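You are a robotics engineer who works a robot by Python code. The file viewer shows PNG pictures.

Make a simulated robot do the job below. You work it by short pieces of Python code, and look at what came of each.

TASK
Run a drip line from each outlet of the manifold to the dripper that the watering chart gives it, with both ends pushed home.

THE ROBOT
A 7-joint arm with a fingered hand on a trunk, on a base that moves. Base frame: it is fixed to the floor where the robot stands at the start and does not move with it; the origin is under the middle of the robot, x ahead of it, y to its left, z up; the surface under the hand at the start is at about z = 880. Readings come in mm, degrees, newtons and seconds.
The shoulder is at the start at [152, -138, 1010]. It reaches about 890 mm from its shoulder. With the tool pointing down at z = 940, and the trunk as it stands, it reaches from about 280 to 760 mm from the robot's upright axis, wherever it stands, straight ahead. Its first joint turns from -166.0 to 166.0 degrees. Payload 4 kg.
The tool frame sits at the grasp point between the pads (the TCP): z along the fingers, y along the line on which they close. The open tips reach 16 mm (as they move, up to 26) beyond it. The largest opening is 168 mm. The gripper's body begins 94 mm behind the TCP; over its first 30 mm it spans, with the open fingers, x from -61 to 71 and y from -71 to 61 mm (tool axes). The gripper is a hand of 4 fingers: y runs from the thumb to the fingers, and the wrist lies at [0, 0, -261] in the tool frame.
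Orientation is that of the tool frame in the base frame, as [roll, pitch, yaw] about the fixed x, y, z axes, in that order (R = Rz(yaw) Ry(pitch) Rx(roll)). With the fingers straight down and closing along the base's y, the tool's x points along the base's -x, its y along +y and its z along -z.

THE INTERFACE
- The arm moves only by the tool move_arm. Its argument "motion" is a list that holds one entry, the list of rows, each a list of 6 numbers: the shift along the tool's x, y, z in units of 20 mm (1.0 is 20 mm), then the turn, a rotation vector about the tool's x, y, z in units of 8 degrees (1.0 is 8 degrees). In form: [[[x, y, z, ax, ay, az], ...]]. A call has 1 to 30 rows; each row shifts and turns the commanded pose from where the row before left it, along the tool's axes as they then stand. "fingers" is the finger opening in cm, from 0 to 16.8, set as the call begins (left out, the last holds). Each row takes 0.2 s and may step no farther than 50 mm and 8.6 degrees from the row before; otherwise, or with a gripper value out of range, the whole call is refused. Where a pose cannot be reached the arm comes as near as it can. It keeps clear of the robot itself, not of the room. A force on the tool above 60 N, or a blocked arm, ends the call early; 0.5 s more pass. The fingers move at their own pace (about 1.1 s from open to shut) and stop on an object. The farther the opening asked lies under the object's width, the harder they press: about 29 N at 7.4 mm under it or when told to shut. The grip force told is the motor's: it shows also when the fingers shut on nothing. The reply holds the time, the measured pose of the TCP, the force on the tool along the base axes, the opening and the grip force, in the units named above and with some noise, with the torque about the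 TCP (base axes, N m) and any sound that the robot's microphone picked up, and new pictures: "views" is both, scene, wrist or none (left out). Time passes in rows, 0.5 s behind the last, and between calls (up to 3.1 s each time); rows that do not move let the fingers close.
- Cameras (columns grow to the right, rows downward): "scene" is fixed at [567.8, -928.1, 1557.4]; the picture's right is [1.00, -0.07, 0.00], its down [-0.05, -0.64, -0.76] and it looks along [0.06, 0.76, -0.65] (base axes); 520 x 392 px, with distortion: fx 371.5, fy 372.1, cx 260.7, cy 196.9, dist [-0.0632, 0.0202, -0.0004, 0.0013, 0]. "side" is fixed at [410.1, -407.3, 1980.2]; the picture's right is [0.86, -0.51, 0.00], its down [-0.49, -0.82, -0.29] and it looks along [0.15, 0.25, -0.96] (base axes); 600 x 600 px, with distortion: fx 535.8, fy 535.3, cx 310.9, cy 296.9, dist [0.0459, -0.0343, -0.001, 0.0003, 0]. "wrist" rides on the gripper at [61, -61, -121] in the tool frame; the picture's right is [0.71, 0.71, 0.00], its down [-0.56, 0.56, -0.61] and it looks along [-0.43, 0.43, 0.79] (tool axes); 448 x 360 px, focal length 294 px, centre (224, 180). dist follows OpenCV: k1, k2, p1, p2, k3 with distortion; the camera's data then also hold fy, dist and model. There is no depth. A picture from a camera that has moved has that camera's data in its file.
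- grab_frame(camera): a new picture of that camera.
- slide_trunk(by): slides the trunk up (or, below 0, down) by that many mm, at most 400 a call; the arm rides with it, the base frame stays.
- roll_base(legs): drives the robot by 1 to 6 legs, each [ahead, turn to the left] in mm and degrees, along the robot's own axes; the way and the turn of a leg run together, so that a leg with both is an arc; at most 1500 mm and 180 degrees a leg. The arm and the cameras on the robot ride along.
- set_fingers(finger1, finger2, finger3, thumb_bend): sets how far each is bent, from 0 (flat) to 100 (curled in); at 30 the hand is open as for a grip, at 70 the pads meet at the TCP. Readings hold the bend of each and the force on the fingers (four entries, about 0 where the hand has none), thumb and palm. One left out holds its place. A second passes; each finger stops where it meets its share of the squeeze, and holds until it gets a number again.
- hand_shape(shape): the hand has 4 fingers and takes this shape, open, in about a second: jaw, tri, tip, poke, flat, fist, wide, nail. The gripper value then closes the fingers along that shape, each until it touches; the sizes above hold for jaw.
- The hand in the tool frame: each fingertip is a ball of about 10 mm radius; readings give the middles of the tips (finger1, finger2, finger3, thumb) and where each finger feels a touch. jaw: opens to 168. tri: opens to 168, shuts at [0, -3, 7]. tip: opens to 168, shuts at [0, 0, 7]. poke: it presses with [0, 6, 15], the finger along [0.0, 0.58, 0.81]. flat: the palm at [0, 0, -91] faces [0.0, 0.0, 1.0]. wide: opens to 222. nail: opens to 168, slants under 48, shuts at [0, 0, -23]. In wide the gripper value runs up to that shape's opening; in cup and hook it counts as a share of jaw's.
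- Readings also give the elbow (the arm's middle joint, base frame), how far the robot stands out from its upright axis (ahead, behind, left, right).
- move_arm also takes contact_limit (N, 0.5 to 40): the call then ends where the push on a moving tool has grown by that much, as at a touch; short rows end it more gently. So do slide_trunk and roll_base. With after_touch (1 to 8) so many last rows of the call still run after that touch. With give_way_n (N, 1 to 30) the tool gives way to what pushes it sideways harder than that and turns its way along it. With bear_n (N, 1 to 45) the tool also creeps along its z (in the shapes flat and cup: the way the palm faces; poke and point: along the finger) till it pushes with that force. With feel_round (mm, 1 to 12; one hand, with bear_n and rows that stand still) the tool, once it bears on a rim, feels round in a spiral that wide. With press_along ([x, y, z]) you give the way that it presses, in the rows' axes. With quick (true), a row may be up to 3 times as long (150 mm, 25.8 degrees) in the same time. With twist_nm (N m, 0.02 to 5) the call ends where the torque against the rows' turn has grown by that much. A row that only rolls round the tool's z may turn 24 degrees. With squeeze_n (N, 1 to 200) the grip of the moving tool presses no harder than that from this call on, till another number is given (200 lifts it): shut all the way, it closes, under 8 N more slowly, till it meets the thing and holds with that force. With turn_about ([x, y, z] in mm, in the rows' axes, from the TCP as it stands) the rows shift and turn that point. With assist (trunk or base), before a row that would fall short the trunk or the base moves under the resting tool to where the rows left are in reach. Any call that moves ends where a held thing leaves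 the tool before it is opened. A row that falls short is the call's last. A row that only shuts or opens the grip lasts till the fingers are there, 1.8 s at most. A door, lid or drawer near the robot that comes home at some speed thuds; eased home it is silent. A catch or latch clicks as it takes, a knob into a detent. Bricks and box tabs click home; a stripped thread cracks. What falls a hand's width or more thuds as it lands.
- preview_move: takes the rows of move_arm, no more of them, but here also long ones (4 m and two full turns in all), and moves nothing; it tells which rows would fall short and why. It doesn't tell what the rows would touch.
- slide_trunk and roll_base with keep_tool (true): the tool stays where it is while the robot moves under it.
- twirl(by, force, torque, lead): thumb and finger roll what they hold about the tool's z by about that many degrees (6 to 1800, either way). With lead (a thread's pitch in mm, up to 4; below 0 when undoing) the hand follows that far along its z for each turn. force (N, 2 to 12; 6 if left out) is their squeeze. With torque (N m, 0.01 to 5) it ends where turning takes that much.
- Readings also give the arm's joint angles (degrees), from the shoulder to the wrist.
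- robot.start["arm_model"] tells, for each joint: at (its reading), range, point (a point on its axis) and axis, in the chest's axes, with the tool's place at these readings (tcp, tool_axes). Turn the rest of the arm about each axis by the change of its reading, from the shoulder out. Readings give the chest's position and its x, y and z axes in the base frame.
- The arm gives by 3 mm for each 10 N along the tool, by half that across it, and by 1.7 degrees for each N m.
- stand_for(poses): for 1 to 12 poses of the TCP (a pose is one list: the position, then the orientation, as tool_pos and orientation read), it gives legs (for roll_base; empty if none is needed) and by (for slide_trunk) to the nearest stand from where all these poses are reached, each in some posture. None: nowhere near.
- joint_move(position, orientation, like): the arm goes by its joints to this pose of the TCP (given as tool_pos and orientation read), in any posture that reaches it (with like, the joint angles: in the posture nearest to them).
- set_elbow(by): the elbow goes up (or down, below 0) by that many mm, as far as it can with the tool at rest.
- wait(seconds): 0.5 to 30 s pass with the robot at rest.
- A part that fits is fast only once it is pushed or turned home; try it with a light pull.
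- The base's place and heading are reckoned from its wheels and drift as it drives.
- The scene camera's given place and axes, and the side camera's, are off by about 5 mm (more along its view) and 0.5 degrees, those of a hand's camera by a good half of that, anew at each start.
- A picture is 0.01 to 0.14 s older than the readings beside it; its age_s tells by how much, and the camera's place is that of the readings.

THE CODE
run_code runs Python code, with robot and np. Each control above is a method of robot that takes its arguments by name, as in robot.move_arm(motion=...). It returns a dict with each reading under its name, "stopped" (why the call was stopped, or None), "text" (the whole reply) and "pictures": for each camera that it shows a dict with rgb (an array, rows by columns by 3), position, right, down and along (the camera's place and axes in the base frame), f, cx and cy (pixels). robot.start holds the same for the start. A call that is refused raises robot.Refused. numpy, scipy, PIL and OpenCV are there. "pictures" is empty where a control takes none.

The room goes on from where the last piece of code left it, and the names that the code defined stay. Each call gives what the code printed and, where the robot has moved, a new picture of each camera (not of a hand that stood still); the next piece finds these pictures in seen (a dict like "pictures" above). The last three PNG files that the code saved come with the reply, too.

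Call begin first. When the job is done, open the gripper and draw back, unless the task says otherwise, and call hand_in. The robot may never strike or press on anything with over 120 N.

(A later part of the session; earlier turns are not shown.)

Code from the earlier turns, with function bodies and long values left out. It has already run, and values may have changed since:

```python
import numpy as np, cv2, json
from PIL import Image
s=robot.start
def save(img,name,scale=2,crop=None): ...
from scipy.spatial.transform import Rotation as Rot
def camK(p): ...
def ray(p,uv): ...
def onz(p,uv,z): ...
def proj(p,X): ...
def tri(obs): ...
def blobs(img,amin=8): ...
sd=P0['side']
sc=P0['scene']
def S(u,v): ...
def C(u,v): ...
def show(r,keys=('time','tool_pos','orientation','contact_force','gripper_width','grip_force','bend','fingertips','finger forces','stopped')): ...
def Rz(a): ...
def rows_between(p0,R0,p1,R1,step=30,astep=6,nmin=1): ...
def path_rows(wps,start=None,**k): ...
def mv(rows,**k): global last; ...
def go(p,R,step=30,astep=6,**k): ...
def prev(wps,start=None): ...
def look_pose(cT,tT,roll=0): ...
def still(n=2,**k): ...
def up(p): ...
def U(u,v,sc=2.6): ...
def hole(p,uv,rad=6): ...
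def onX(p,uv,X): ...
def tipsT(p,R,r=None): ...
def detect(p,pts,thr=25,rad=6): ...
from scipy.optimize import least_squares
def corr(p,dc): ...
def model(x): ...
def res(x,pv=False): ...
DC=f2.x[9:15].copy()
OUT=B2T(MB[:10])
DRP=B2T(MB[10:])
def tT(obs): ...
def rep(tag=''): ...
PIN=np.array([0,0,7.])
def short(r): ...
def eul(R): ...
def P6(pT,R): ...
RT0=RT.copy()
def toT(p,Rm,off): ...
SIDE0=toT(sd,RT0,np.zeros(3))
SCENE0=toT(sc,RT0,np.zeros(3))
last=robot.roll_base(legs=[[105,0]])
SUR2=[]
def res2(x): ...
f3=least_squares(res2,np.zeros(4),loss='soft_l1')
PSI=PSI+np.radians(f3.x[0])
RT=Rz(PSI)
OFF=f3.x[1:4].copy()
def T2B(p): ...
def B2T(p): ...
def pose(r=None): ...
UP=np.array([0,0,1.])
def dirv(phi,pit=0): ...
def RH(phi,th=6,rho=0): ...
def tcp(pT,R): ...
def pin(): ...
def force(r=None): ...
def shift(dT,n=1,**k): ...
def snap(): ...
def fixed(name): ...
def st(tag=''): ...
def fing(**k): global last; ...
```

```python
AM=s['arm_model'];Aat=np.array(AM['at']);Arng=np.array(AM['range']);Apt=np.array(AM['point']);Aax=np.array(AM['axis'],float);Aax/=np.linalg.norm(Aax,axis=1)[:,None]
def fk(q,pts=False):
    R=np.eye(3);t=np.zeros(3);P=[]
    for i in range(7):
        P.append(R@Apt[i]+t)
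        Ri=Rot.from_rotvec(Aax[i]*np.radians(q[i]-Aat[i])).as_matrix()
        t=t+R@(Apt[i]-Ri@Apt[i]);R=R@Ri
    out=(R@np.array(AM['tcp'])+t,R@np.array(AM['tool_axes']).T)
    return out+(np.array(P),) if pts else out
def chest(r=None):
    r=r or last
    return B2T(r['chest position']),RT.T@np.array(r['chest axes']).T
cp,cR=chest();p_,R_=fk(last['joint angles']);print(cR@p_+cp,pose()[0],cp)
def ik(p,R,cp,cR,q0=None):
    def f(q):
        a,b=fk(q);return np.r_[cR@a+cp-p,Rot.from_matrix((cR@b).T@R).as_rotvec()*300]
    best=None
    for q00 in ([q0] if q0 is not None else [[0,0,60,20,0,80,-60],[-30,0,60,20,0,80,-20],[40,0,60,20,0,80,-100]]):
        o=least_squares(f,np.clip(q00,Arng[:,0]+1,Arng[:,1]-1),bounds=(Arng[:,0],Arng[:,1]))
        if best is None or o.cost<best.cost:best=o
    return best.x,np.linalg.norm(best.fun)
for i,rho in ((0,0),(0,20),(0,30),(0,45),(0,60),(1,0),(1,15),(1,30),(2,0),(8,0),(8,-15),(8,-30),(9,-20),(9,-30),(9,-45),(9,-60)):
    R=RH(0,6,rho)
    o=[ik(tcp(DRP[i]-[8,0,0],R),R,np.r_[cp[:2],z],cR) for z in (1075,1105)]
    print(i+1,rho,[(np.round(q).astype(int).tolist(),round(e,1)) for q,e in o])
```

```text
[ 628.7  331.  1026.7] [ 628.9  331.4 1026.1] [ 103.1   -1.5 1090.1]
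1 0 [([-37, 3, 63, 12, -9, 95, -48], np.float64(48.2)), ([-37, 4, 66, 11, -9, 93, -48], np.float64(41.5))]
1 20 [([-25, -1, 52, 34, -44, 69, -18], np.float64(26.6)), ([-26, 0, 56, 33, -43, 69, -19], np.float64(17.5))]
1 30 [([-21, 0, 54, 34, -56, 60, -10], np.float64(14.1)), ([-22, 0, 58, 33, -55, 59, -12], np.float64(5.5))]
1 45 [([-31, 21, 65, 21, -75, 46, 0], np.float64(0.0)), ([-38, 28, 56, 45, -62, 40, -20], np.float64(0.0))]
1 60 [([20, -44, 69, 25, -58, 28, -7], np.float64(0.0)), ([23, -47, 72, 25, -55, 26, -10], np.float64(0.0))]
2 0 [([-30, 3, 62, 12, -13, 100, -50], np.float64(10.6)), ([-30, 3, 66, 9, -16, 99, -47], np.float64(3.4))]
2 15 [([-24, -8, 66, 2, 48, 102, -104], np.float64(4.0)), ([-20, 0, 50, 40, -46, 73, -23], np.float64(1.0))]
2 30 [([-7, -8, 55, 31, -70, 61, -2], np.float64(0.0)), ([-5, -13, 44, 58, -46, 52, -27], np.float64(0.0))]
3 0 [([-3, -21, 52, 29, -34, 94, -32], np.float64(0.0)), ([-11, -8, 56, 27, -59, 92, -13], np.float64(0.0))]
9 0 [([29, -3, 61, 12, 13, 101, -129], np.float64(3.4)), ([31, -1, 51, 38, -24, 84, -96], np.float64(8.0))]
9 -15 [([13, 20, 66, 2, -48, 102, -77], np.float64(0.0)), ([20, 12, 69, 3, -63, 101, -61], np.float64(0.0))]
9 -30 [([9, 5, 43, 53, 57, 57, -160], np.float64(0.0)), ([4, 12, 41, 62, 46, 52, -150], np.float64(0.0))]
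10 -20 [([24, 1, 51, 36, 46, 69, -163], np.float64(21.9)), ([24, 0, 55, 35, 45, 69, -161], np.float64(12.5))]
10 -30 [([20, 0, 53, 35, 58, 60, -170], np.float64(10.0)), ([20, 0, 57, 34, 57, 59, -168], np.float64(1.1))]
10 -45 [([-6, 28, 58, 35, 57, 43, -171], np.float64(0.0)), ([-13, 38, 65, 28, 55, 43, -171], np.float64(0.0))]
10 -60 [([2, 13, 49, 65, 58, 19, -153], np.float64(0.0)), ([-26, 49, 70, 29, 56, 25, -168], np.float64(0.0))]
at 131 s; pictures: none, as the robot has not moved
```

```python
SG=27.0   # grip point, mm behind the barb's tip
BARB=[(0,1.2),(1.2,2.1),(2.5,2.5),(12.5,2.5)];BODY=[(12,6.2),(13,7),(35,7),(40,4.6)]
ang=np.linspace(0,2*np.pi,24,endpoint=False)
def plug_pts(G,d,prof):
    a=np.cross(d,UP);a/=np.linalg.norm(a);b=np.cross(d,a)
    ring=np.cos(ang)[:,None]*a+np.sin(ang)[:,None]*b
    return np.concatenate([G+d*(SG-s_)+r_*ring for s_,r_ in prof])
def pproj(p,X):
    Xc=(X-p['position'])@np.array([p['right'],p['down'],p['along']]).T
    return Xc[...,:2]/Xc[...,2:]*p['f']+[p['cx'],p['cy']]
def hull(uv):
    idx=cv2.convexHull(uv.astype(np.float32),returnPoints=False).ravel();return uv[idx]
def sdist(H,q):
    A=H;B=np.roll(H,-1,0);E=B-A;L=np.maximum((E**2).sum(1),1e-9)
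    W=q[:,None]-A[None];t=np.clip((W*E).sum(2)/L,0,1)
    dd=np.linalg.norm(W-t[...,None]*E,axis=2).min(1)
    cr=E[None,:,0]*W[...,1]-E[None,:,1]*W[...,0]
    ins=(cr>=0).all(1)|(cr<=0).all(1)
    return np.where(ins,-dd,dd)
def omask(img,s_=3):
    f=cv2.resize(cv2.GaussianBlur(img.astype(np.float32),(0,0),0.5),None,fx=s_,fy=s_,interpolation=cv2.INTER_LINEAR)
    r,g,b=f[...,0],f[...,1],f[...,2]
    return ((g<0.53*r)&(b<0.30*r)&(r>45)).astype(np.uint8),f
def contour_pts(p,G,d,margin=14):
    Hs=[hull(pproj(p,plug_pts(G,d,pr))) for pr in (BARB,BODY)]
    allp=np.vstack(Hs);x0,y0=np.maximum(np.floor(allp.min(0)-margin-6),0).astype(int);x1,y1=np.minimum(np.ceil(allp.max(0)+margin+6),[448,360]).astype(int)
    m,f=omask(p['rgb'][y0:y1,x0:x1]);m=cv2.morphologyEx(m,cv2.MORPH_CLOSE,np.ones((3,3),np.uint8))
    n,l,stt,cc=cv2.connectedComponentsWithStats(m)
    if n<2: return np.zeros((0,2))
    keep=np.zeros_like(m)
    cen=(pproj(p,G+d*5)-[x0,y0]+.5)*3
    big=[i for i in range(1,n) if stt[i,4]>150]
    if not big: return np.zeros((0,2))
    def dmin(i):
        yy,xx=np.nonzero(l==i);return np.hypot(xx-cen[0],yy-cen[1]).min()-0.2*np.sqrt(len(xx))
    keep[l==min(big,key=dmin)]=1
    fin=((f[...,2]>0.95*f[...,0])&(f[...,2]>f[...,0]+3)).astype(np.uint8)
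    fin=cv2.dilate(cv2.morphologyEx(fin,cv2.MORPH_OPEN,np.ones((5,5),np.uint8)),np.ones((15,15),np.uint8))
    cs,_=cv2.findContours(keep,cv2.RETR_EXTERNAL,cv2.CHAIN_APPROX_NONE);c=np.vstack([k.reshape(-1,2) for k in cs])[::2]
    ok=(fin[c[:,1],c[:,0]]==0)&(c[:,0]>0)&(c[:,1]>0)&(c[:,0]<m.shape[1]-1)&(c[:,1]<m.shape[0]-1)
    return (c[ok]+.5)/3-.5+[x0,y0]
def fit_plug(ps,G0,phi0,pit0,prior):
    if isinstance(ps,dict): ps=[ps]
    x=np.r_[G0,phi0,pit0].astype(float)
    for it,(mg,fs) in enumerate(((25,4),(8,0.7))):
        Q=[contour_pts(p,x[:3],dirv(x[3],x[4]),mg) for p in ps]
        if sum(len(q) for q in Q)<20: return None
        if it==0 and prior.__name__=='pri_table':
            k=int(np.argmax([len(q) for q in Q]));c=onz(ps[k],(Q[k].min(0)+Q[k].max(0))/2,x[2]);x[:2]=(c-dirv(x[3])*6)[:2]
        def f(x):
            d=dirv(x[3],x[4]);o=[]
            for p,q in zip(ps,Q):
                if len(q)==0: continue
                e=np.minimum(*[sdist(hull(pproj(p,plug_pts(x[:3],d,pr))),q) for pr in (BARB,BODY)])
                o.append(np.sign(e)*fs*np.sqrt(np.log1p((e/fs)**2))/2)
            return np.r_[np.concatenate(o),prior(x)]
        o=least_squares(f,x,diff_step=None,x_scale=[1,1,1,2,2]);x=o.x
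    n=sum(len(q) for q in Q)
    return dict(G=x[:3],phi=x[3],pit=x[4],d=dirv(x[3],x[4]),tip=x[:3]+SG*dirv(x[3],x[4]),rms=2*np.sqrt(np.mean(o.fun[:n]**2)),n=n,Q=Q)
def overlay(p,F,name,marks=(),sc=6,W=75,k=0,cen=None):
    c=pproj(p,F['G']+F['d']*8) if cen is None else np.array(cen);x0,y0=np.clip(np.round(c-W),0,[448-2*W,360-2*W]).astype(int)
    im=cv2.resize(np.ascontiguousarray(p['rgb'][y0:y0+2*W,x0:x0+2*W]),None,fx=sc,fy=sc,interpolation=cv2.INTER_CUBIC)
    im=(255*(im/255.)**0.8).astype(np.uint8)
    tr=lambda uv:np.round(((uv-[x0,y0])+.5)*sc-.5).astype(np.int32)
    if F:
        for pr in (BARB,BODY): cv2.polylines(im,[tr(hull(pproj(p,plug_pts(F['G'],F['d'],pr))))],True,(0,255,255),1,cv2.LINE_AA)
        for q in F['Q'][k][::2]: cv2.circle(im,tuple(int(v) for v in tr(q)),1,(255,255,255),-1)
    for X in marks: cv2.drawMarker(im,tuple(int(v) for v in tr(pproj(p,np.array(X,float)))),(255,0,255),cv2.MARKER_CROSS,14,1)
    if name: Image.fromarray(im).save(name)
    return im
ZT=881.0
def table_prior(z=None,sz=0.5,sp=1.):
    def pri_table(x): return [(x[2]-((ZT+7) if z is None else z))/sz,x[4]/sp]
    return pri_table
def pF(F): print('G',F['G'],'phi %.1f pit %.1f rms %.2f n %d'%(F['phi'],F['pit'],F['rms'],F['n']))
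go(np.array([560,300,1040.]),RH(0,6))
last=robot.hand_shape(shape='tip');still(3,fingers=6)
for i in range(4): fing(finger1=0,finger3=100,finger2=57,thumb_bend=57)
st()
R=RH(90,6);G=np.array([664,338,888.]);print(short(prev([(tcp(G+[0,0,100],R),R),(tcp(G,R),R)])))
go(tcp(G+[0,0,110],R),R);pa=snap()
go(tcp(G+[0,0,50],R),R,step=20);pb=snap();st()
F=fit_plug([pa,pb],G,90,0,table_prior(sz=5));pF(F)
for p in (pa,pb): pF(fit_plug(p,G,90,0,table_prior()))
overlay(pa,F,'a.png',k=0);_=overlay(pb,F,'b.png',k=1)
```

```text
pin [ 561.1  299.8 1034.1] F [-0.1  0.  -0.2] bend [0.0, 56.0, 97.0, 56.0] ff [0.0, 0.0, 0.0, 0.0, 0.0, 0.0] j [31, -95, 32, 64, 33, 80, -58] chest 1090.3  
every row is in reach
 pin [664.3 338.6 939.3] F [-0.  -0.1 -0.1] bend [0.0, 56.0, 100.0, 56.0] ff [0.0, 0.1, 0.1, 0.0, 0.0, 0.0] j [25, -70, 54, 42, -20, 78, -116] chest 1080.3  
G [668.3 335.8 882. ] phi 93.6 pit -0.1 rms 0.47 n 348
G [669.6 333.9 887.9] phi 93.6 pit -0.1 rms 0.51 n 159
G [670.2 334.  887.8] phi 93.6 pit -0.3 rms 0.59 n 189
at 147 s; pictures: scene, wrist, side, a.png, b.png
```

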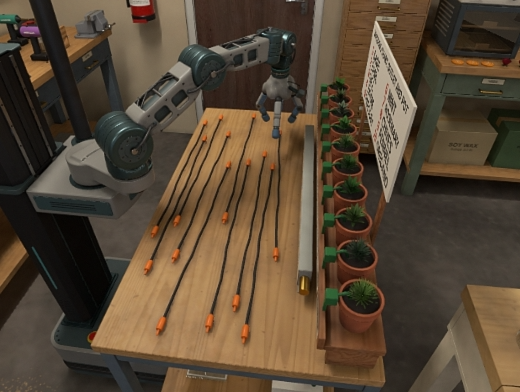

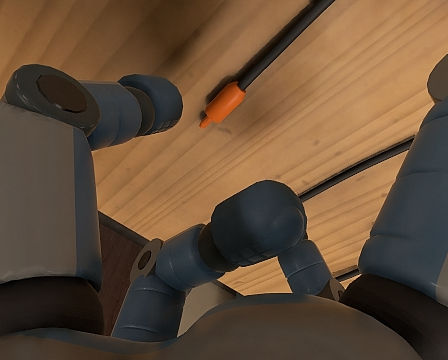

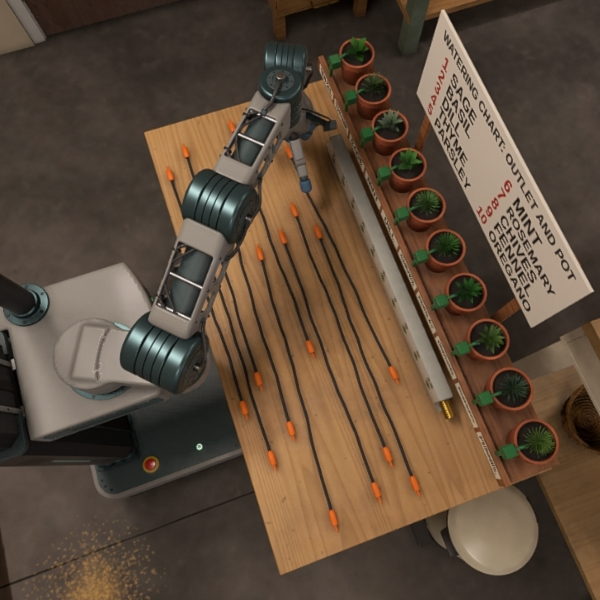

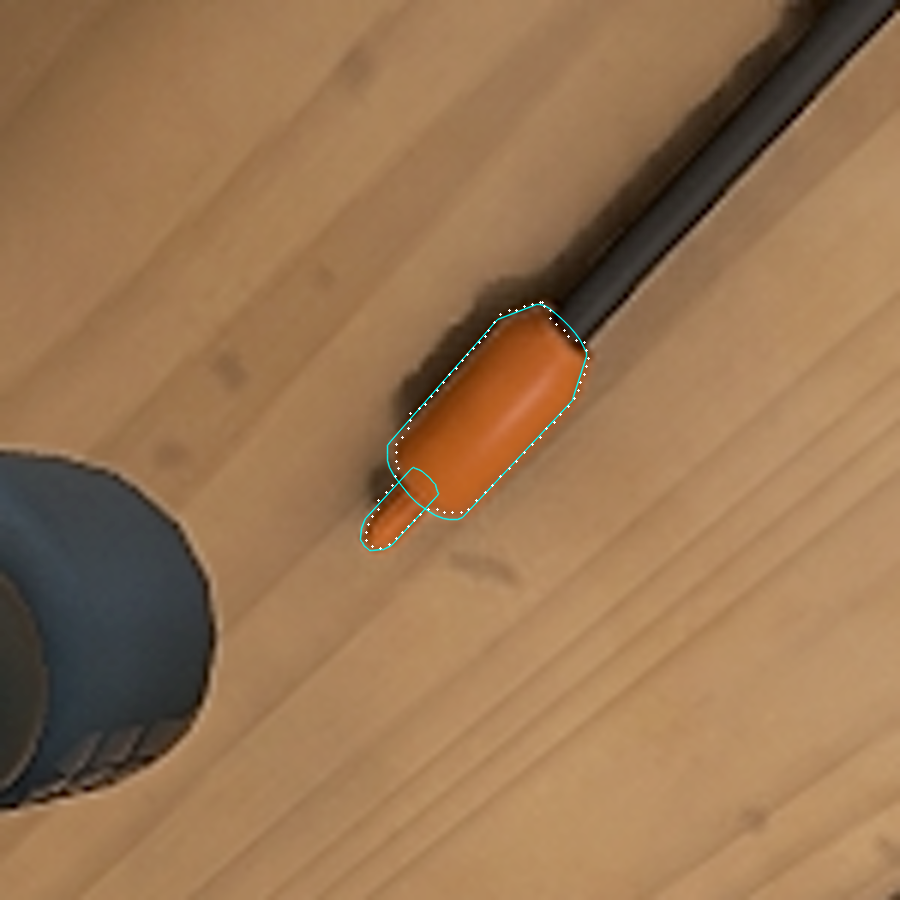

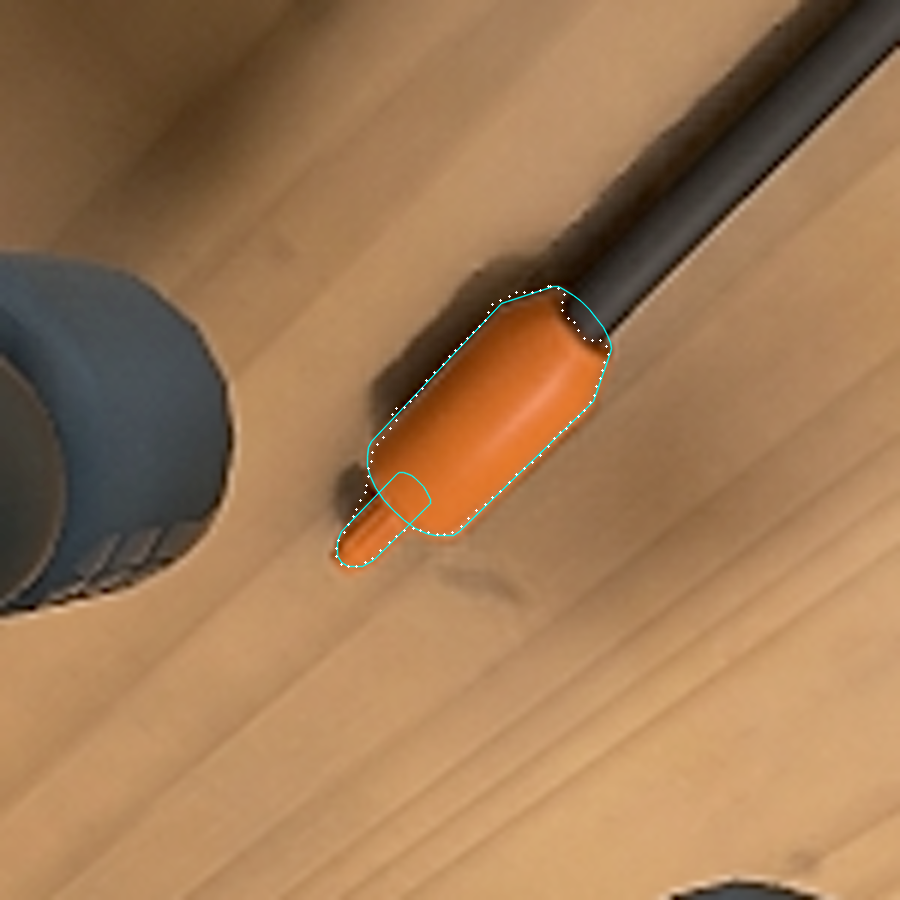

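```python
def omask(img,s_=3):
    f=cv2.resize(cv2.GaussianBlur(img.astype(np.float32),(0,0),0.5),None,fx=s_,fy=s_,interpolation=cv2.INTER_LINEAR)
    r,g,b=f[...,0],f[...,1],f[...,2]
    c=r-1.4*g
    core=((g<0.56*r)&(b<0.33*r)&(r>40))
    mx=cv2.dilate(cv2.GaussianBlur(c*core,(0,0),1.5),cv2.getStructuringElement(cv2.MORPH_ELLIPSE,(11,11)))
    return ((c>0.5*mx)&(c>9)&(cv2.dilate(core.astype(np.uint8),np.ones((5,5),np.uint8))>0)).astype(np.uint8),f
_cp=contour_pts
def contour_pts(p,G,d,margin=14):
    q=_cp(p,G,d,margin)
    if margin<20 and len(q):
        H=hull(pproj(p,plug_pts(G,d,[(39.5,3.8),(60,3.8)])));q=q[sdist(H,q)>0]
    return q
F=fit_plug([pa,pb],G,90,0,table_prior(sz=5));pF(F)
for p in (pa,pb): pF(fit_plug(p,G,90,0,table_prior()))
_=overlay(pb,F,'b.png',k=1)
F=fit_plug(pb,G,90,0,table_prior());G=F['G'];R=RH(F['phi'],6)
fing(finger2=60,thumb_bend=60)
go(tcp([G[0],G[1],903],R),R,step=15);st()
shift([0,0,-16],n=8,contact_limit=2.5);st();print(last['text'])
pc=snap();F2=fit_plug(pc,G,F['phi'],0,table_prior());pF(F2);_=overlay(pc,F2,'a.png',marks=[pin()])
```

```text
G [669.3 334.  885.7] phi 94.2 pit -0.0 rms 0.44 n 317
G [669.6 332.8 888. ] phi 94.3 pit -0.1 rms 0.34 n 146
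G [670.2 333.1 888. ] phi 94.3 pit -0.2 rms 0.43 n 172
 pin [669.4 333.2 903.4] F [0.3 0.4 0.2] bend [0.0, 60.0, 100.0, 60.0] ff [0.1, 0.1, 0.0, 0.0, 0.0, 0.1] j [28, -72, 59, 40, -18, 76, -122] chest 1080.3  
STOPPED: stopped in row 8: the force on the tool changed by as much as was asked; the commanded pose now lies on the row's line, as far along as the tool got
 pin [671.3 333.5 890.5] F [-0.6 -0.4  1.7] bend [0.0, 60.0, 100.0, 60.0] ff [0.0, 0.4, 0.1, 0.0, 0.4, 0.0] j [29, -73, 61, 40, -17, 74, -124] chest 1080.3 stopped in row 8: the force on the tool changed by as much as was asked; the commanded pose now lies on the row's line, as far along as the tool got 
time: 151.2
tool_pos: [723.0, 198.6, 897.7]
orientation: [-179.9, 5.7, -96.8]
contact_force: [-0.7, -0.3, 1.7]
moment: [-0.01, 0.0, 0.01]
gripper_width: 119.1
grip_force: 0.2
shape: fingers
bend: [0.0, 60.0, 100.0, 60.0]
finger forces: [0.0, 0.4, 0.1, 0.0, 0.4, 0.0]
fingertips: [[127.9, -0.7, -16.4], [-0.7, 29.9, 7.4], [22.9, 0.1, -52.8], [0.4, -31.0, 7.1]]
touch: [-, [5.6, 32.3, 18.2], -, [5.7, -32.0, 18.3]]
joint angles: [28.7, -73.1, 60.8, 40.2, -16.8, 74.5, -123.5]
elbow: [493.9, -3.3, 1180.8]
joints allow a turn about the tool's z of: [310.0, -100.0]
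trunk travel left (down, up): [-564.0, 26.0]
robot x, y, heading: [101.4, -18.8, -11.1]
stands out: [658.0, 263.0, 383.0, 267.0]
chest position: [100.7, -19.0, 1080.3]
chest axes: [[0.9813, -0.1927, 0.0], [0.1927, 0.9813, -0.0001], [0.0, 0.0001, 1.0]]
stopped in row 8: the force on the tool changed by as much as was asked; the commanded pose now lies on the row's line, as far along as the tool got
G [670.2 333.2 888. ] phi 94.2 pit -0.1 rms 0.38 n 198
at 151 s; pictures: scene, wrist, side, b.png, a.png
```

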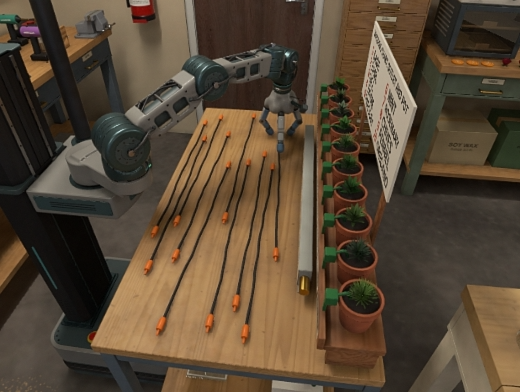

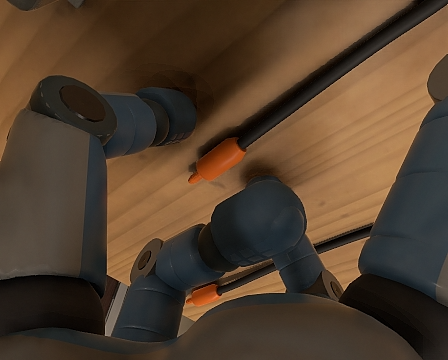

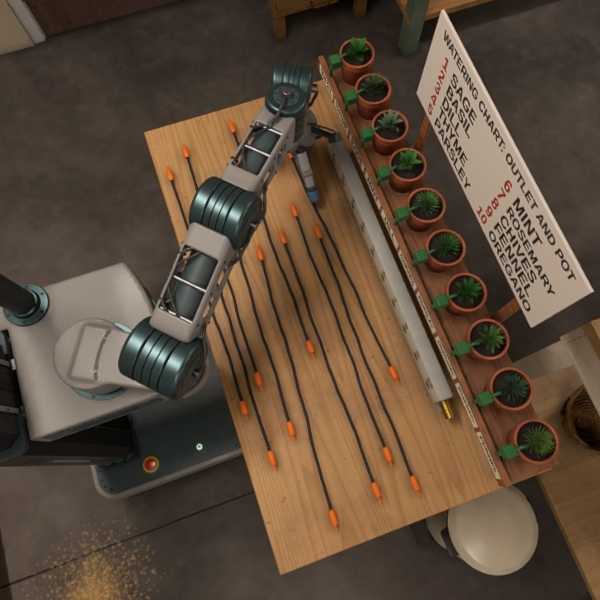

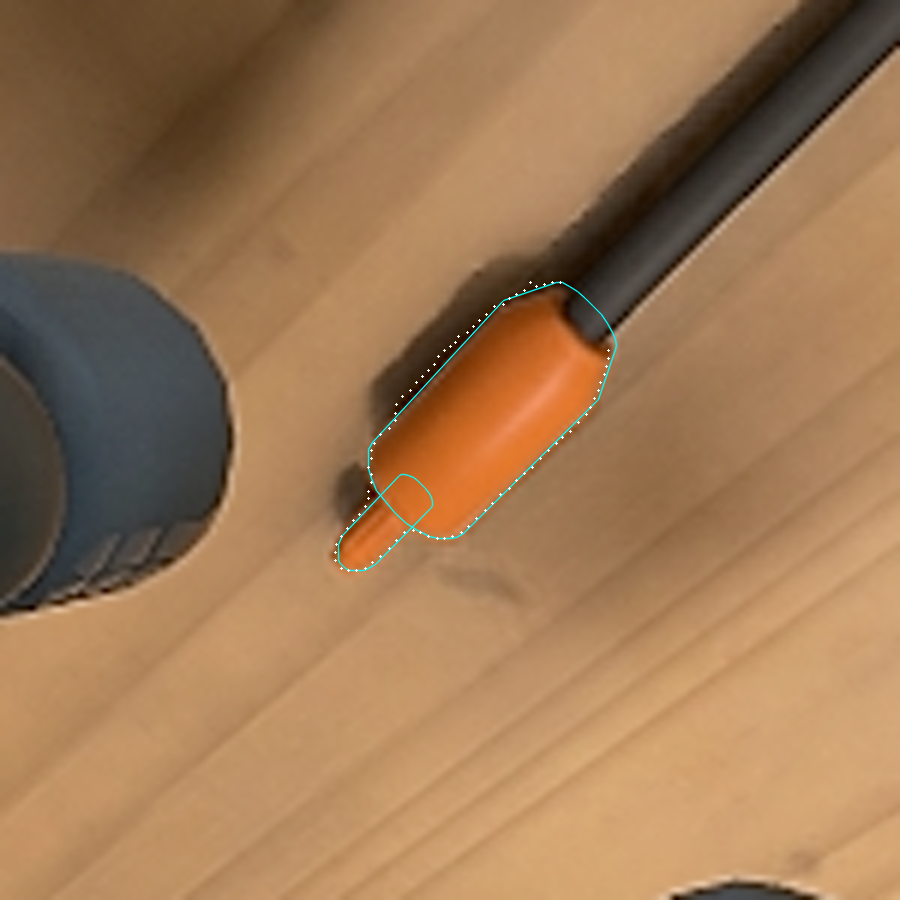

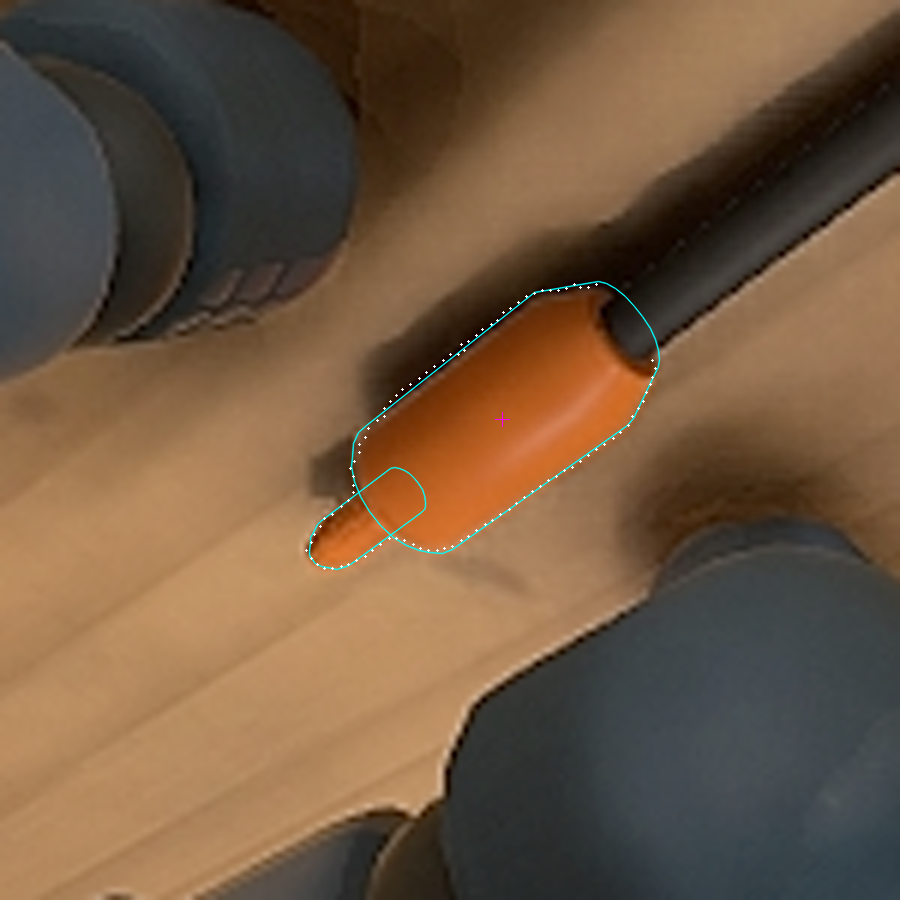

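```python
ZT=879.5
shift([0,0,0.6]);
for b in (65,68,72):
    fing(finger2=b,thumb_bend=b);st(b);print(last['fingertips'][1],last['fingertips'][3],last.get('touch'),last['grip_force'])
still(3);st();print(last['fingertips'][1],last['fingertips'][3],last.get('touch'),last['grip_force'])
def hand_prior(p,sy=0.4):
    tp,R=p['tool'];mid=(p['tips'][1]+p['tips'][3])/2
    def pri_hand(x):
        d=R.T@dirv(x[3],x[4]);g=R.T@(x[:3]-tp);t=(0-g[0])/d[0];g=g+d*t
        return [(g[1]-mid[1])/sy,d[1]/0.04,(g[2]-9)/4]
    return pri_hand
def inhand(p,F):
    tp,R=p['tool'];g=R.T@(F['G']-tp);d=R.T@F['d']
    return 'in tool: G %s tip %s yaw %.1f pitch %.1f'%(g,R.T@(F['tip']-tp),np.degrees(np.arctan2(d[1],-d[0])),-np.degrees(np.arcsin(d[2])))
pd_=snap();F3=fit_plug(pd_,G,F['phi'],0,hand_prior(pd_));pF(F3);print(inhand(pd_,F3));_=overlay(pd_,F3,'a.png',marks=[pin()])
shift([0,0,25],n=5);st();print(last['fingertips'][1],last['fingertips'][3],last.get('touch'),last['grip_force'])
pe=snap();F4=fit_plug(pe,G+[0,0,25],F['phi'],0,hand_prior(pe));pF(F4);print(inhand(pe,F4));_=overlay(pe,F4,'b.png',marks=[pin()])
```

```text
65 pin [671.7 333.  890.5] F [-0.7 -0.   1.5] bend [0.0, 67.0, 100.0, 65.0] ff [0.1, 0.0, 0.1, 0.1, 0.0, 0.0] j [29, -73, 61, 40, -17, 75, -124] chest 1080.2  
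[-0.4, 16.2, 5.1] [0.0, -20.0, 7.1] None 0.0
68 pin [671.6 333.1 890.6] F [-0.   0.1  0.3] bend [0.0, 67.0, 100.0, 68.0] ff [0.1, 2.4, 0.0, 0.1, 2.4, 0.0] j [29, -73, 61, 40, -17, 75, -124] chest 1080.3  
[0.1, 15.3, 7.9] [-0.1, -11.6, 6.2] [None, [-0.2, 7.9, 8.7], None, [0.6, -4.8, 7.9]] 2.3
72 pin [672.7 333.2 895.3] F [1.3 0.2 3.3] bend [0.0, 64.0, 100.0, 72.0] ff [0.1, 10.9, 0.1, 0.1, 10.3, 0.1] j [29, -73, 60, 40, -17, 75, -123] chest 1080.3  
[-0.3, 19.8, 9.8] [0.3, 0.3, 2.7] [None, [2.2, 14.7, 13.8], None, [1.2, 2.1, 10.6]] 10.3
 pin [672.6 333.2 895.2] F [1.5 0.1 5.6] bend [0.0, 64.0, 100.0, 73.0] ff [0.1, 9.9, 0.0, 0.1, 9.5, 0.0] j [28, -73, 60, 40, -17, 75, -123] chest 1080.3  
[-0.3, 19.8, 9.8] [0.4, 0.0, 2.3] [None, [1.2, 14.3, 14.3], None, [1.1, 0.7, 11.4]] 9.4
G [662.5 333.4 888.2] phi 94.7 pit 25.8 rms 0.85 n 62
in tool: G [-0.2 10.  14.2] tip [-25.6  10.1   5.1] yaw 0.2 pitch 19.8
STOPPED: stopped in row 4: the held thing left the tool; the commanded pose is now the measured one
 pin [671.  334.3 900.2] F [ 0.6 -0.1  0.7] bend [0.0, 70.0, 100.0, 73.0] ff [0.0, 0.0, 0.0, 0.0, 0.0, 0.0] j [28, -72, 60, 41, -18, 75, -123] chest 1080.3 stopped in row 4: the held thing left the tool; the commanded pose is now the measured one 
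[0.1, 8.6, 5.9] [-0.7, -8.2, 5.2] None 0.0
G [671.  334.1 898.7] phi 94.8 pit -113.4 rms 0.96 n 84
in tool: G [0.4 0.3 8.3] tip [13.6  0.2 31.9] yaw -179.9 pitch -60.8
at 159 s; pictures: scene, wrist, side, a.png, b.png
```

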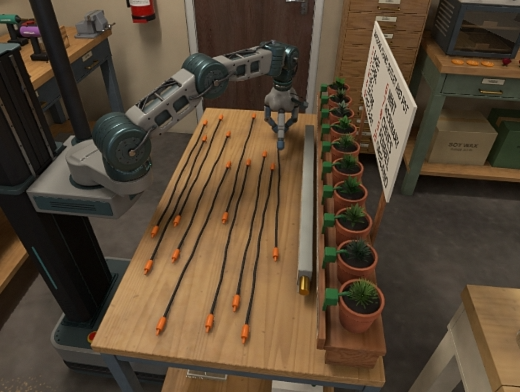

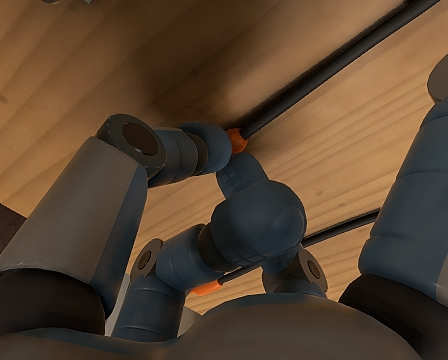

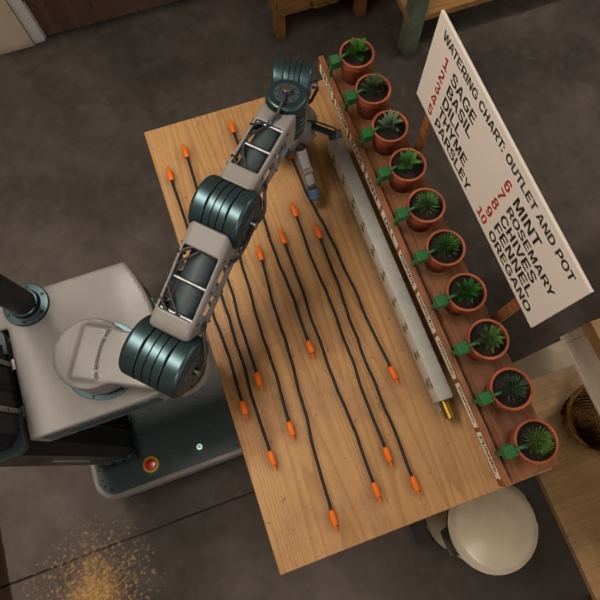

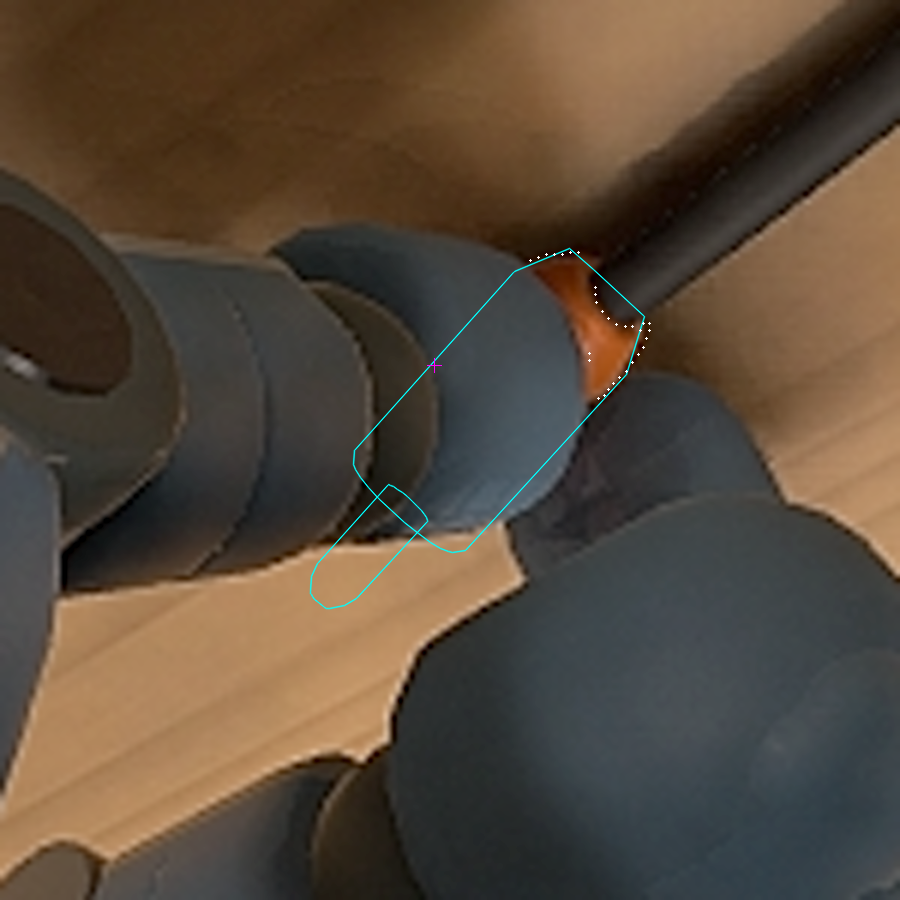

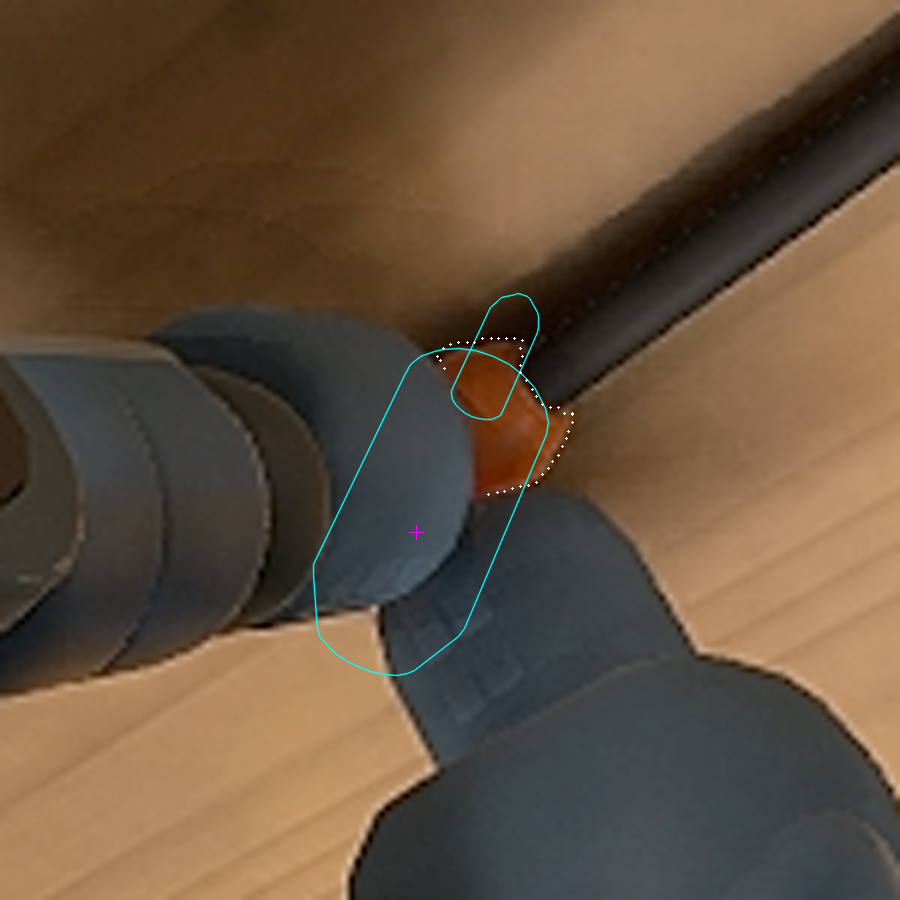

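```python
fing(finger2=60,thumb_bend=60)
shift([0,0,12],n=2)
p=snap();F=fit_plug(p,G,94,0,table_prior());pF(F);G=F['G'];R=RH(F['phi'],6)
go(tcp([G[0],G[1],897],R),R,step=15)
shift([0,0,-10],n=5,contact_limit=2.5);st()
def gs(tag=''):
    print(tag,'pin',pin(),'F',force(),'bend',last['bend'][1::2],'ff',last['finger forces'][1],last['finger forces'][4],'tips',last['fingertips'][1],last['fingertips'][3],'touch',last.get('touch'))
ims=[]
for b in (65,67,68,69,70):
    fing(finger2=b,thumb_bend=b);gs(b)
    p=snap();Fh=fit_plug(p,G,F['phi'],0,table_prior(sz=3,sp=3));print(inhand(p,Fh));ims.append(overlay(p,Fh,None,marks=[pin()],sc=4,cen=(224,170),W=60))
Image.fromarray(np.hstack(ims[1:])).save('a.png')
```

```text
G [668.4 334.4 886.6] phi 92.2 pit 0.0 rms 0.45 n 185
STOPPED: stopped in row 5: the force on the tool changed by as much as was asked; the commanded pose now lies on the row's line, as far along as the tool got
 pin [669.8 332.6 891.1] F [0.4 0.7 2.3] bend [0.0, 60.0, 100.0, 60.0] ff [0.1, 0.7, 0.0, 0.0, 1.3, 0.0] j [29, -74, 60, 41, -16, 74, -122] chest 1080.3 stopped in row 5: the force on the tool changed by as much as was asked; the commanded pose now lies on the row's line, as far along as the tool got 
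65 pin [666.6 333.4 891.6] F [-1.1  0.1  3. ] bend [63.0, 66.0] ff 3.7 0.0 tips [0.2, 24.4, 8.1] [-0.1, -16.5, 5.8] touch [None, [6.2, 26.0, 19.3], None, None]
in tool: G [-0.3 -1.9 13. ] tip [-27.2  -2.1  15.6] yaw -0.4 pitch -5.7
67 pin [666.6 333.3 891.7] F [-1.5  0.1  3.9] bend [66.0, 67.0] ff 3.8 0.0 tips [-0.5, 17.2, 7.8] [0.7, -16.6, 7.3] touch [None, [5.9, 17.6, 18.9], None, None]
in tool: G [ 0.2 -1.1 12.3] tip [-26.6  -1.5  15. ] yaw -0.8 pitch -5.8
68 pin [669.  333.  891.3] F [-0.2 -0.1  2.5] bend [66.0, 68.0] ff 2.6 2.1 tips [0.3, 16.3, 6.4] [0.1, -9.5, 3.5] touch [None, [2.1, 10.8, 10.9], None, [0.2, -1.4, 7.0]]
STOPPED: stopped in row 1: the held thing left the tool; the commanded pose is now the measured one
in tool: G [-0.6  8.8 12.1] tip [-27.5   8.1  13.9] yaw -1.6 pitch -3.9
69 pin [667.7 334.5 896. ] F [-0.2 -0.   4.3] bend [72.0, 70.0] ff 6.1 0.5 tips [0.2, 5.9, 4.9] [0.2, -14.9, 10.0] touch [None, [-0.3, 2.5, 11.9], None, [1.0, -8.3, 14.4]]
STOPPED: stopped in row 1: the held thing left the tool; the commanded pose is now the measured one
in tool: G [-0.3  3.  13.9] tip [-27.2   3.3  16.1] yaw 0.8 pitch -4.8
70 pin [667.7 333.3 896.6] F [-0.9 -0.6  4.4] bend [67.0, 70.0] ff 8.0 6.2 tips [0.2, 13.1, 10.1] [-0.4, -4.6, 5.3] touch [None, [-0.4, 7.2, 13.2], None, [2.0, -1.9, 12.5]]
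in tool: G [28.4 -2.8 14.2] tip [ 4.1  8.9 16.5] yaw 25.7 pitch -4.8
at 172 s; pictures: scene, wrist, side, a.png
```

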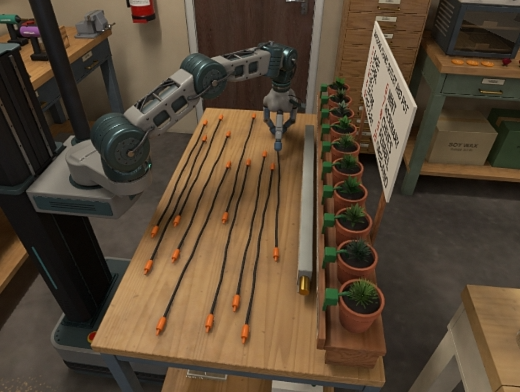

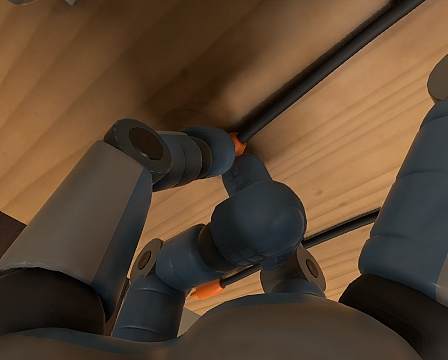

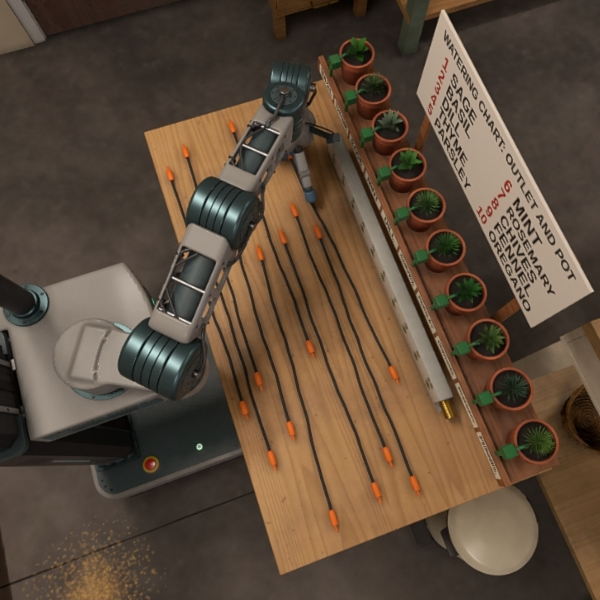

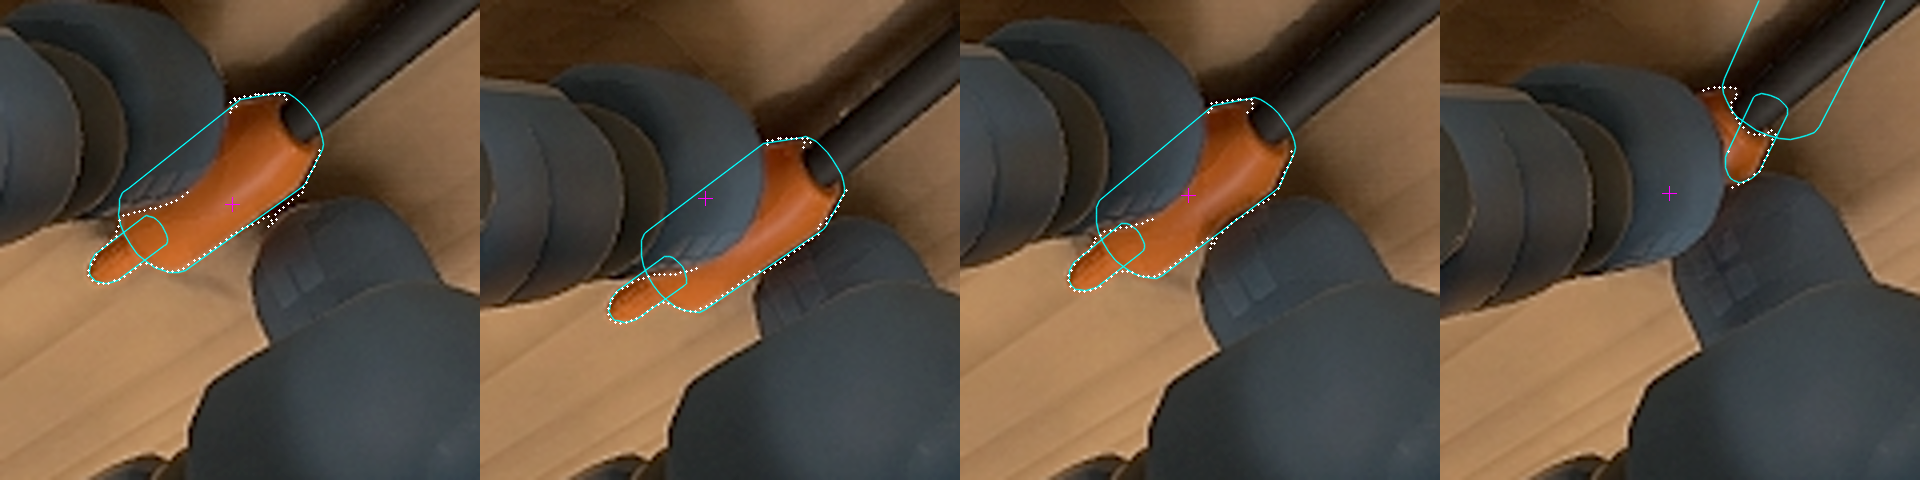

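```python
def recentre(th=6,b=61):
    global G,F,R
    fing(finger2=b,thumb_bend=b)
    shift([0,0,905-pin()[2]],n=2)
    p=snap();F=fit_plug(p,G,F['phi'],0,table_prior());pF(F);G=F['G'];R=RH(F['phi'],th)
    go(tcp([G[0],G[1],896],R),R,step=15)
    shift([0,0,-8],n=8,contact_limit=1.5);gs('down')
def mv(rows,**k):
    global last
    for i in range(0,len(rows),30):
        kk=dict(k)
        if i+30<len(rows): kk.pop('views',None)
        last=robot.move_arm(motion=[rows[i:i+30]],**kk)
        if last['stopped']:
            if 'as was asked' not in last['stopped']: print('STOPPED:',last['stopped'][:90])
            break
    return last
def look(z=None):
    p=snap();tp,Rr=p['tool']
    Fh=fit_plug(p,tp+Rr@[0,0,11],F['phi'],0,hand_prior(p,1.0))
    if Fh: print('   ',inhand(p,Fh),'rms %.2f'%Fh['rms'])
    ims.append(overlay(p,Fh,None,marks=[pin()],sc=4,cen=(224,170),W=60))
ims=[]
recentre();shift([0,0,0.5],squeeze_n=4);gs('up')
fing(finger2=70,thumb_bend=70);gs('sq4');look();still(4);gs()
shift([0,0,10],n=4);gs('lift');look()
Image.fromarray(np.hstack(ims)).save('a.png')
```

```text
G [664.5 333.9 886.7] phi 94.2 pit 0.3 rms 0.53 n 190
down pin [664.2 333.  891.4] F [-0.5  0.1  0.2] bend [61.0, 61.0] ff 0.0 0.5 tips [0.2, 28.8, 6.8] [0.2, -28.5, 7.1] touch [None, None, None, [5.8, -29.0, 18.2]]
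up pin [664.7 333.2 892.1] F [0.2 0.2 0.8] bend [61.0, 61.0] ff 0.0 0.1 tips [0.5, 28.4, 7.2] [0.2, -28.5, 7.1] touch None
sq4 pin [664.7 333.2 892.1] F [-0.1 -0.1  0.1] bend [63.0, 64.0] ff 0.1 0.0 tips [-0.8, 25.5, 7.5] [-0.2, -22.1, 7.0] touch None
    in tool: G [-1.6  1.  14.9] tip [-28.5   0.5  16.8] yaw -1.1 pitch -4.0 rms 0.63
 pin [664.7 333.2 892.1] F [-0.  -0.1  0. ] bend [65.0, 69.0] ff 0.0 0.1 tips [0.2, 20.1, 6.0] [0.7, -11.9, 7.2] touch None
lift pin [664.1 333.6 900.6] F [-0.5  0.4  0.5] bend [67.0, 70.0] ff 0.0 0.0 tips [0.2, 16.1, 4.8] [0.2, -10.0, 6.5] touch None
    in tool: G [ 2.2  1.5 17.3] tip [-24.6   2.   20.5] yaw 1.1 pitch -6.9 rms 0.41
at 183 s; pictures: scene, wrist, side, a.png
```

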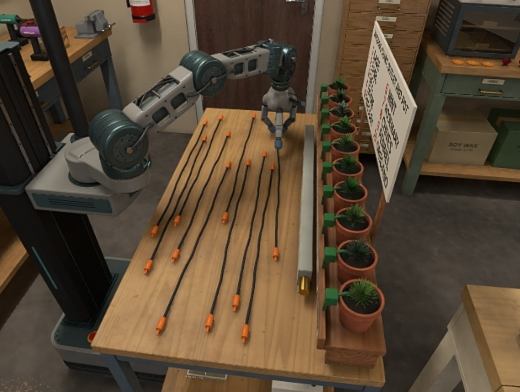

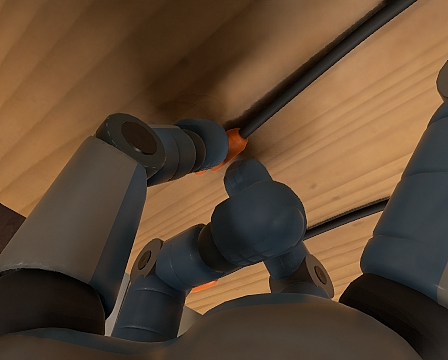

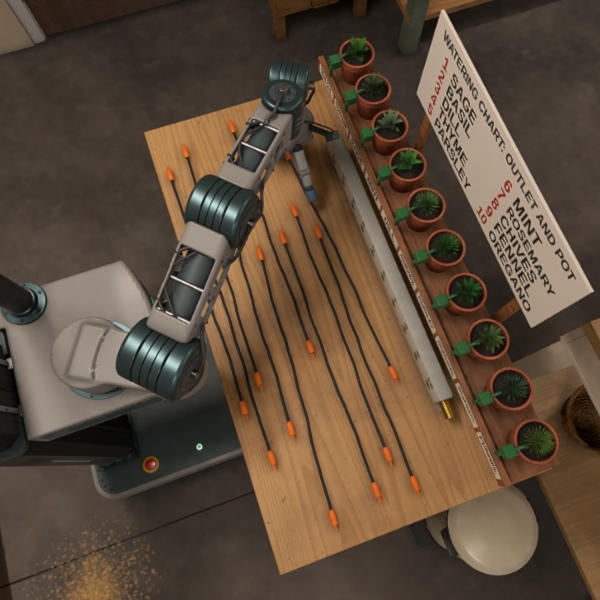

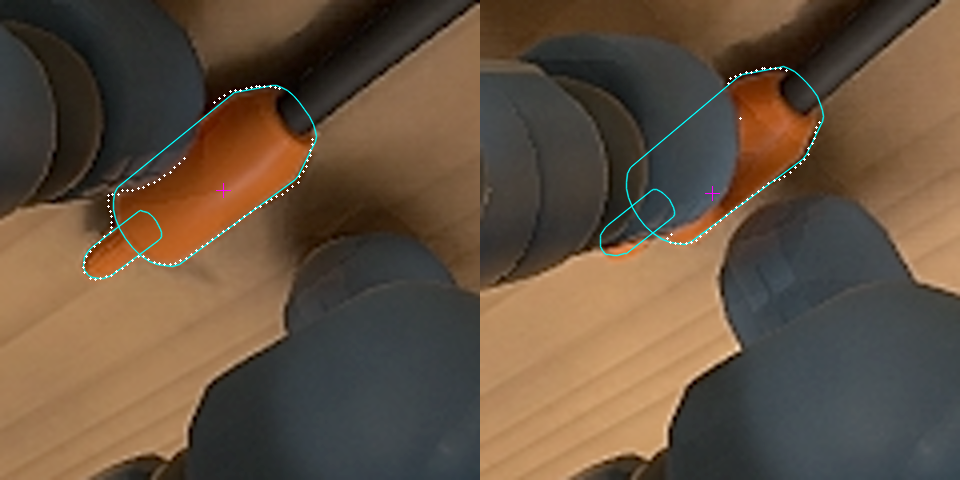

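```python
ims=[]
still(1,squeeze_n=200)
recentre(b=62);shift([0,0,0.3],squeeze_n=4);gs('up')
fing(finger2=69,thumb_bend=69);gs('sq4')
for i in range(5): still(3);gs()
look()
shift([0,0,10],n=4);gs('lift');look()
Image.fromarray(np.hstack(ims)).save('a.png')
```

```text
G [661.4 334.3 886.6] phi 97.2 pit 0.2 rms 0.52 n 186
down pin [661.5 335.4 890.3] F [ 0.  -0.1 -0.3] bend [62.0, 61.0] ff 0.0 0.4 tips [-0.4, 25.2, 6.0] [-0.1, -26.3, 6.9] touch [None, None, None, [6.0, -27.9, 17.3]]
up pin [660.3 336.4 892.1] F [-0.3  0.1 -0.1] bend [62.0, 62.0] ff 0.1 0.0 tips [-0.4, 25.2, 6.0] [0.2, -26.3, 7.3] touch None
sq4 pin [661.  336.8 890.5] F [ 0.  -0.1 -0. ] bend [63.0, 65.0] ff 0.0 0.0 tips [0.7, 23.8, 6.1] [-0.6, -19.2, 6.8] touch None
 pin [661.  336.8 890.5] F [0.2 0.2 0.2] bend [65.0, 67.0] ff 0.0 0.1 tips [-0.8, 20.3, 6.0] [-0.3, -15.4, 7.3] touch None
 pin [660.9 336.8 890.6] F [ 0.   0.2 -0. ] bend [66.0, 69.0] ff 0.4 0.2 tips [-0.6, 18.1, 6.8] [0.2, -11.3, 6.7] touch [None, [0.5, 9.6, 9.7], None, None]
 pin [660.9 336.8 890.7] F [-0.1  0.1  0.1] bend [66.0, 69.0] ff 0.7 0.4 tips [0.5, 16.5, 7.5] [0.2, -11.3, 6.7] touch [None, [-0.1, 9.8, 10.7], None, None]
 pin [660.9 336.8 890.8] F [-0.7 -0.2  0.5] bend [66.0, 69.0] ff 0.9 0.3 tips [0.5, 16.5, 7.5] [0.2, -11.3, 6.7] touch [None, [-0.4, 10.3, 11.0], None, None]
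 pin [660.9 336.8 890.8] F [-0.4  0.   0.6] bend [66.0, 69.0] ff 0.9 0.3 tips [0.5, 16.5, 7.5] [0.2, -11.3, 6.7] touch [None, [-0.6, 9.5, 11.4], None, None]
    in tool: G [3.9 2.9 8.6] tip [-22.9   3.4  11.6] yaw 1.0 pitch -6.4 rms 0.60
lift pin [661.5 335.2 903.4] F [-0.2 -0.2 -0.2] bend [67.0, 69.0] ff 0.1 0.1 tips [-0.5, 14.8, 6.5] [0.2, -11.3, 6.7] touch None
    in tool: G [ 4.9 -0.6 17.4] tip [-21.7  -0.4  22.1] yaw 0.5 pitch -10.0 rms 0.42
at 198 s; pictures: scene, wrist, side, a.png
```

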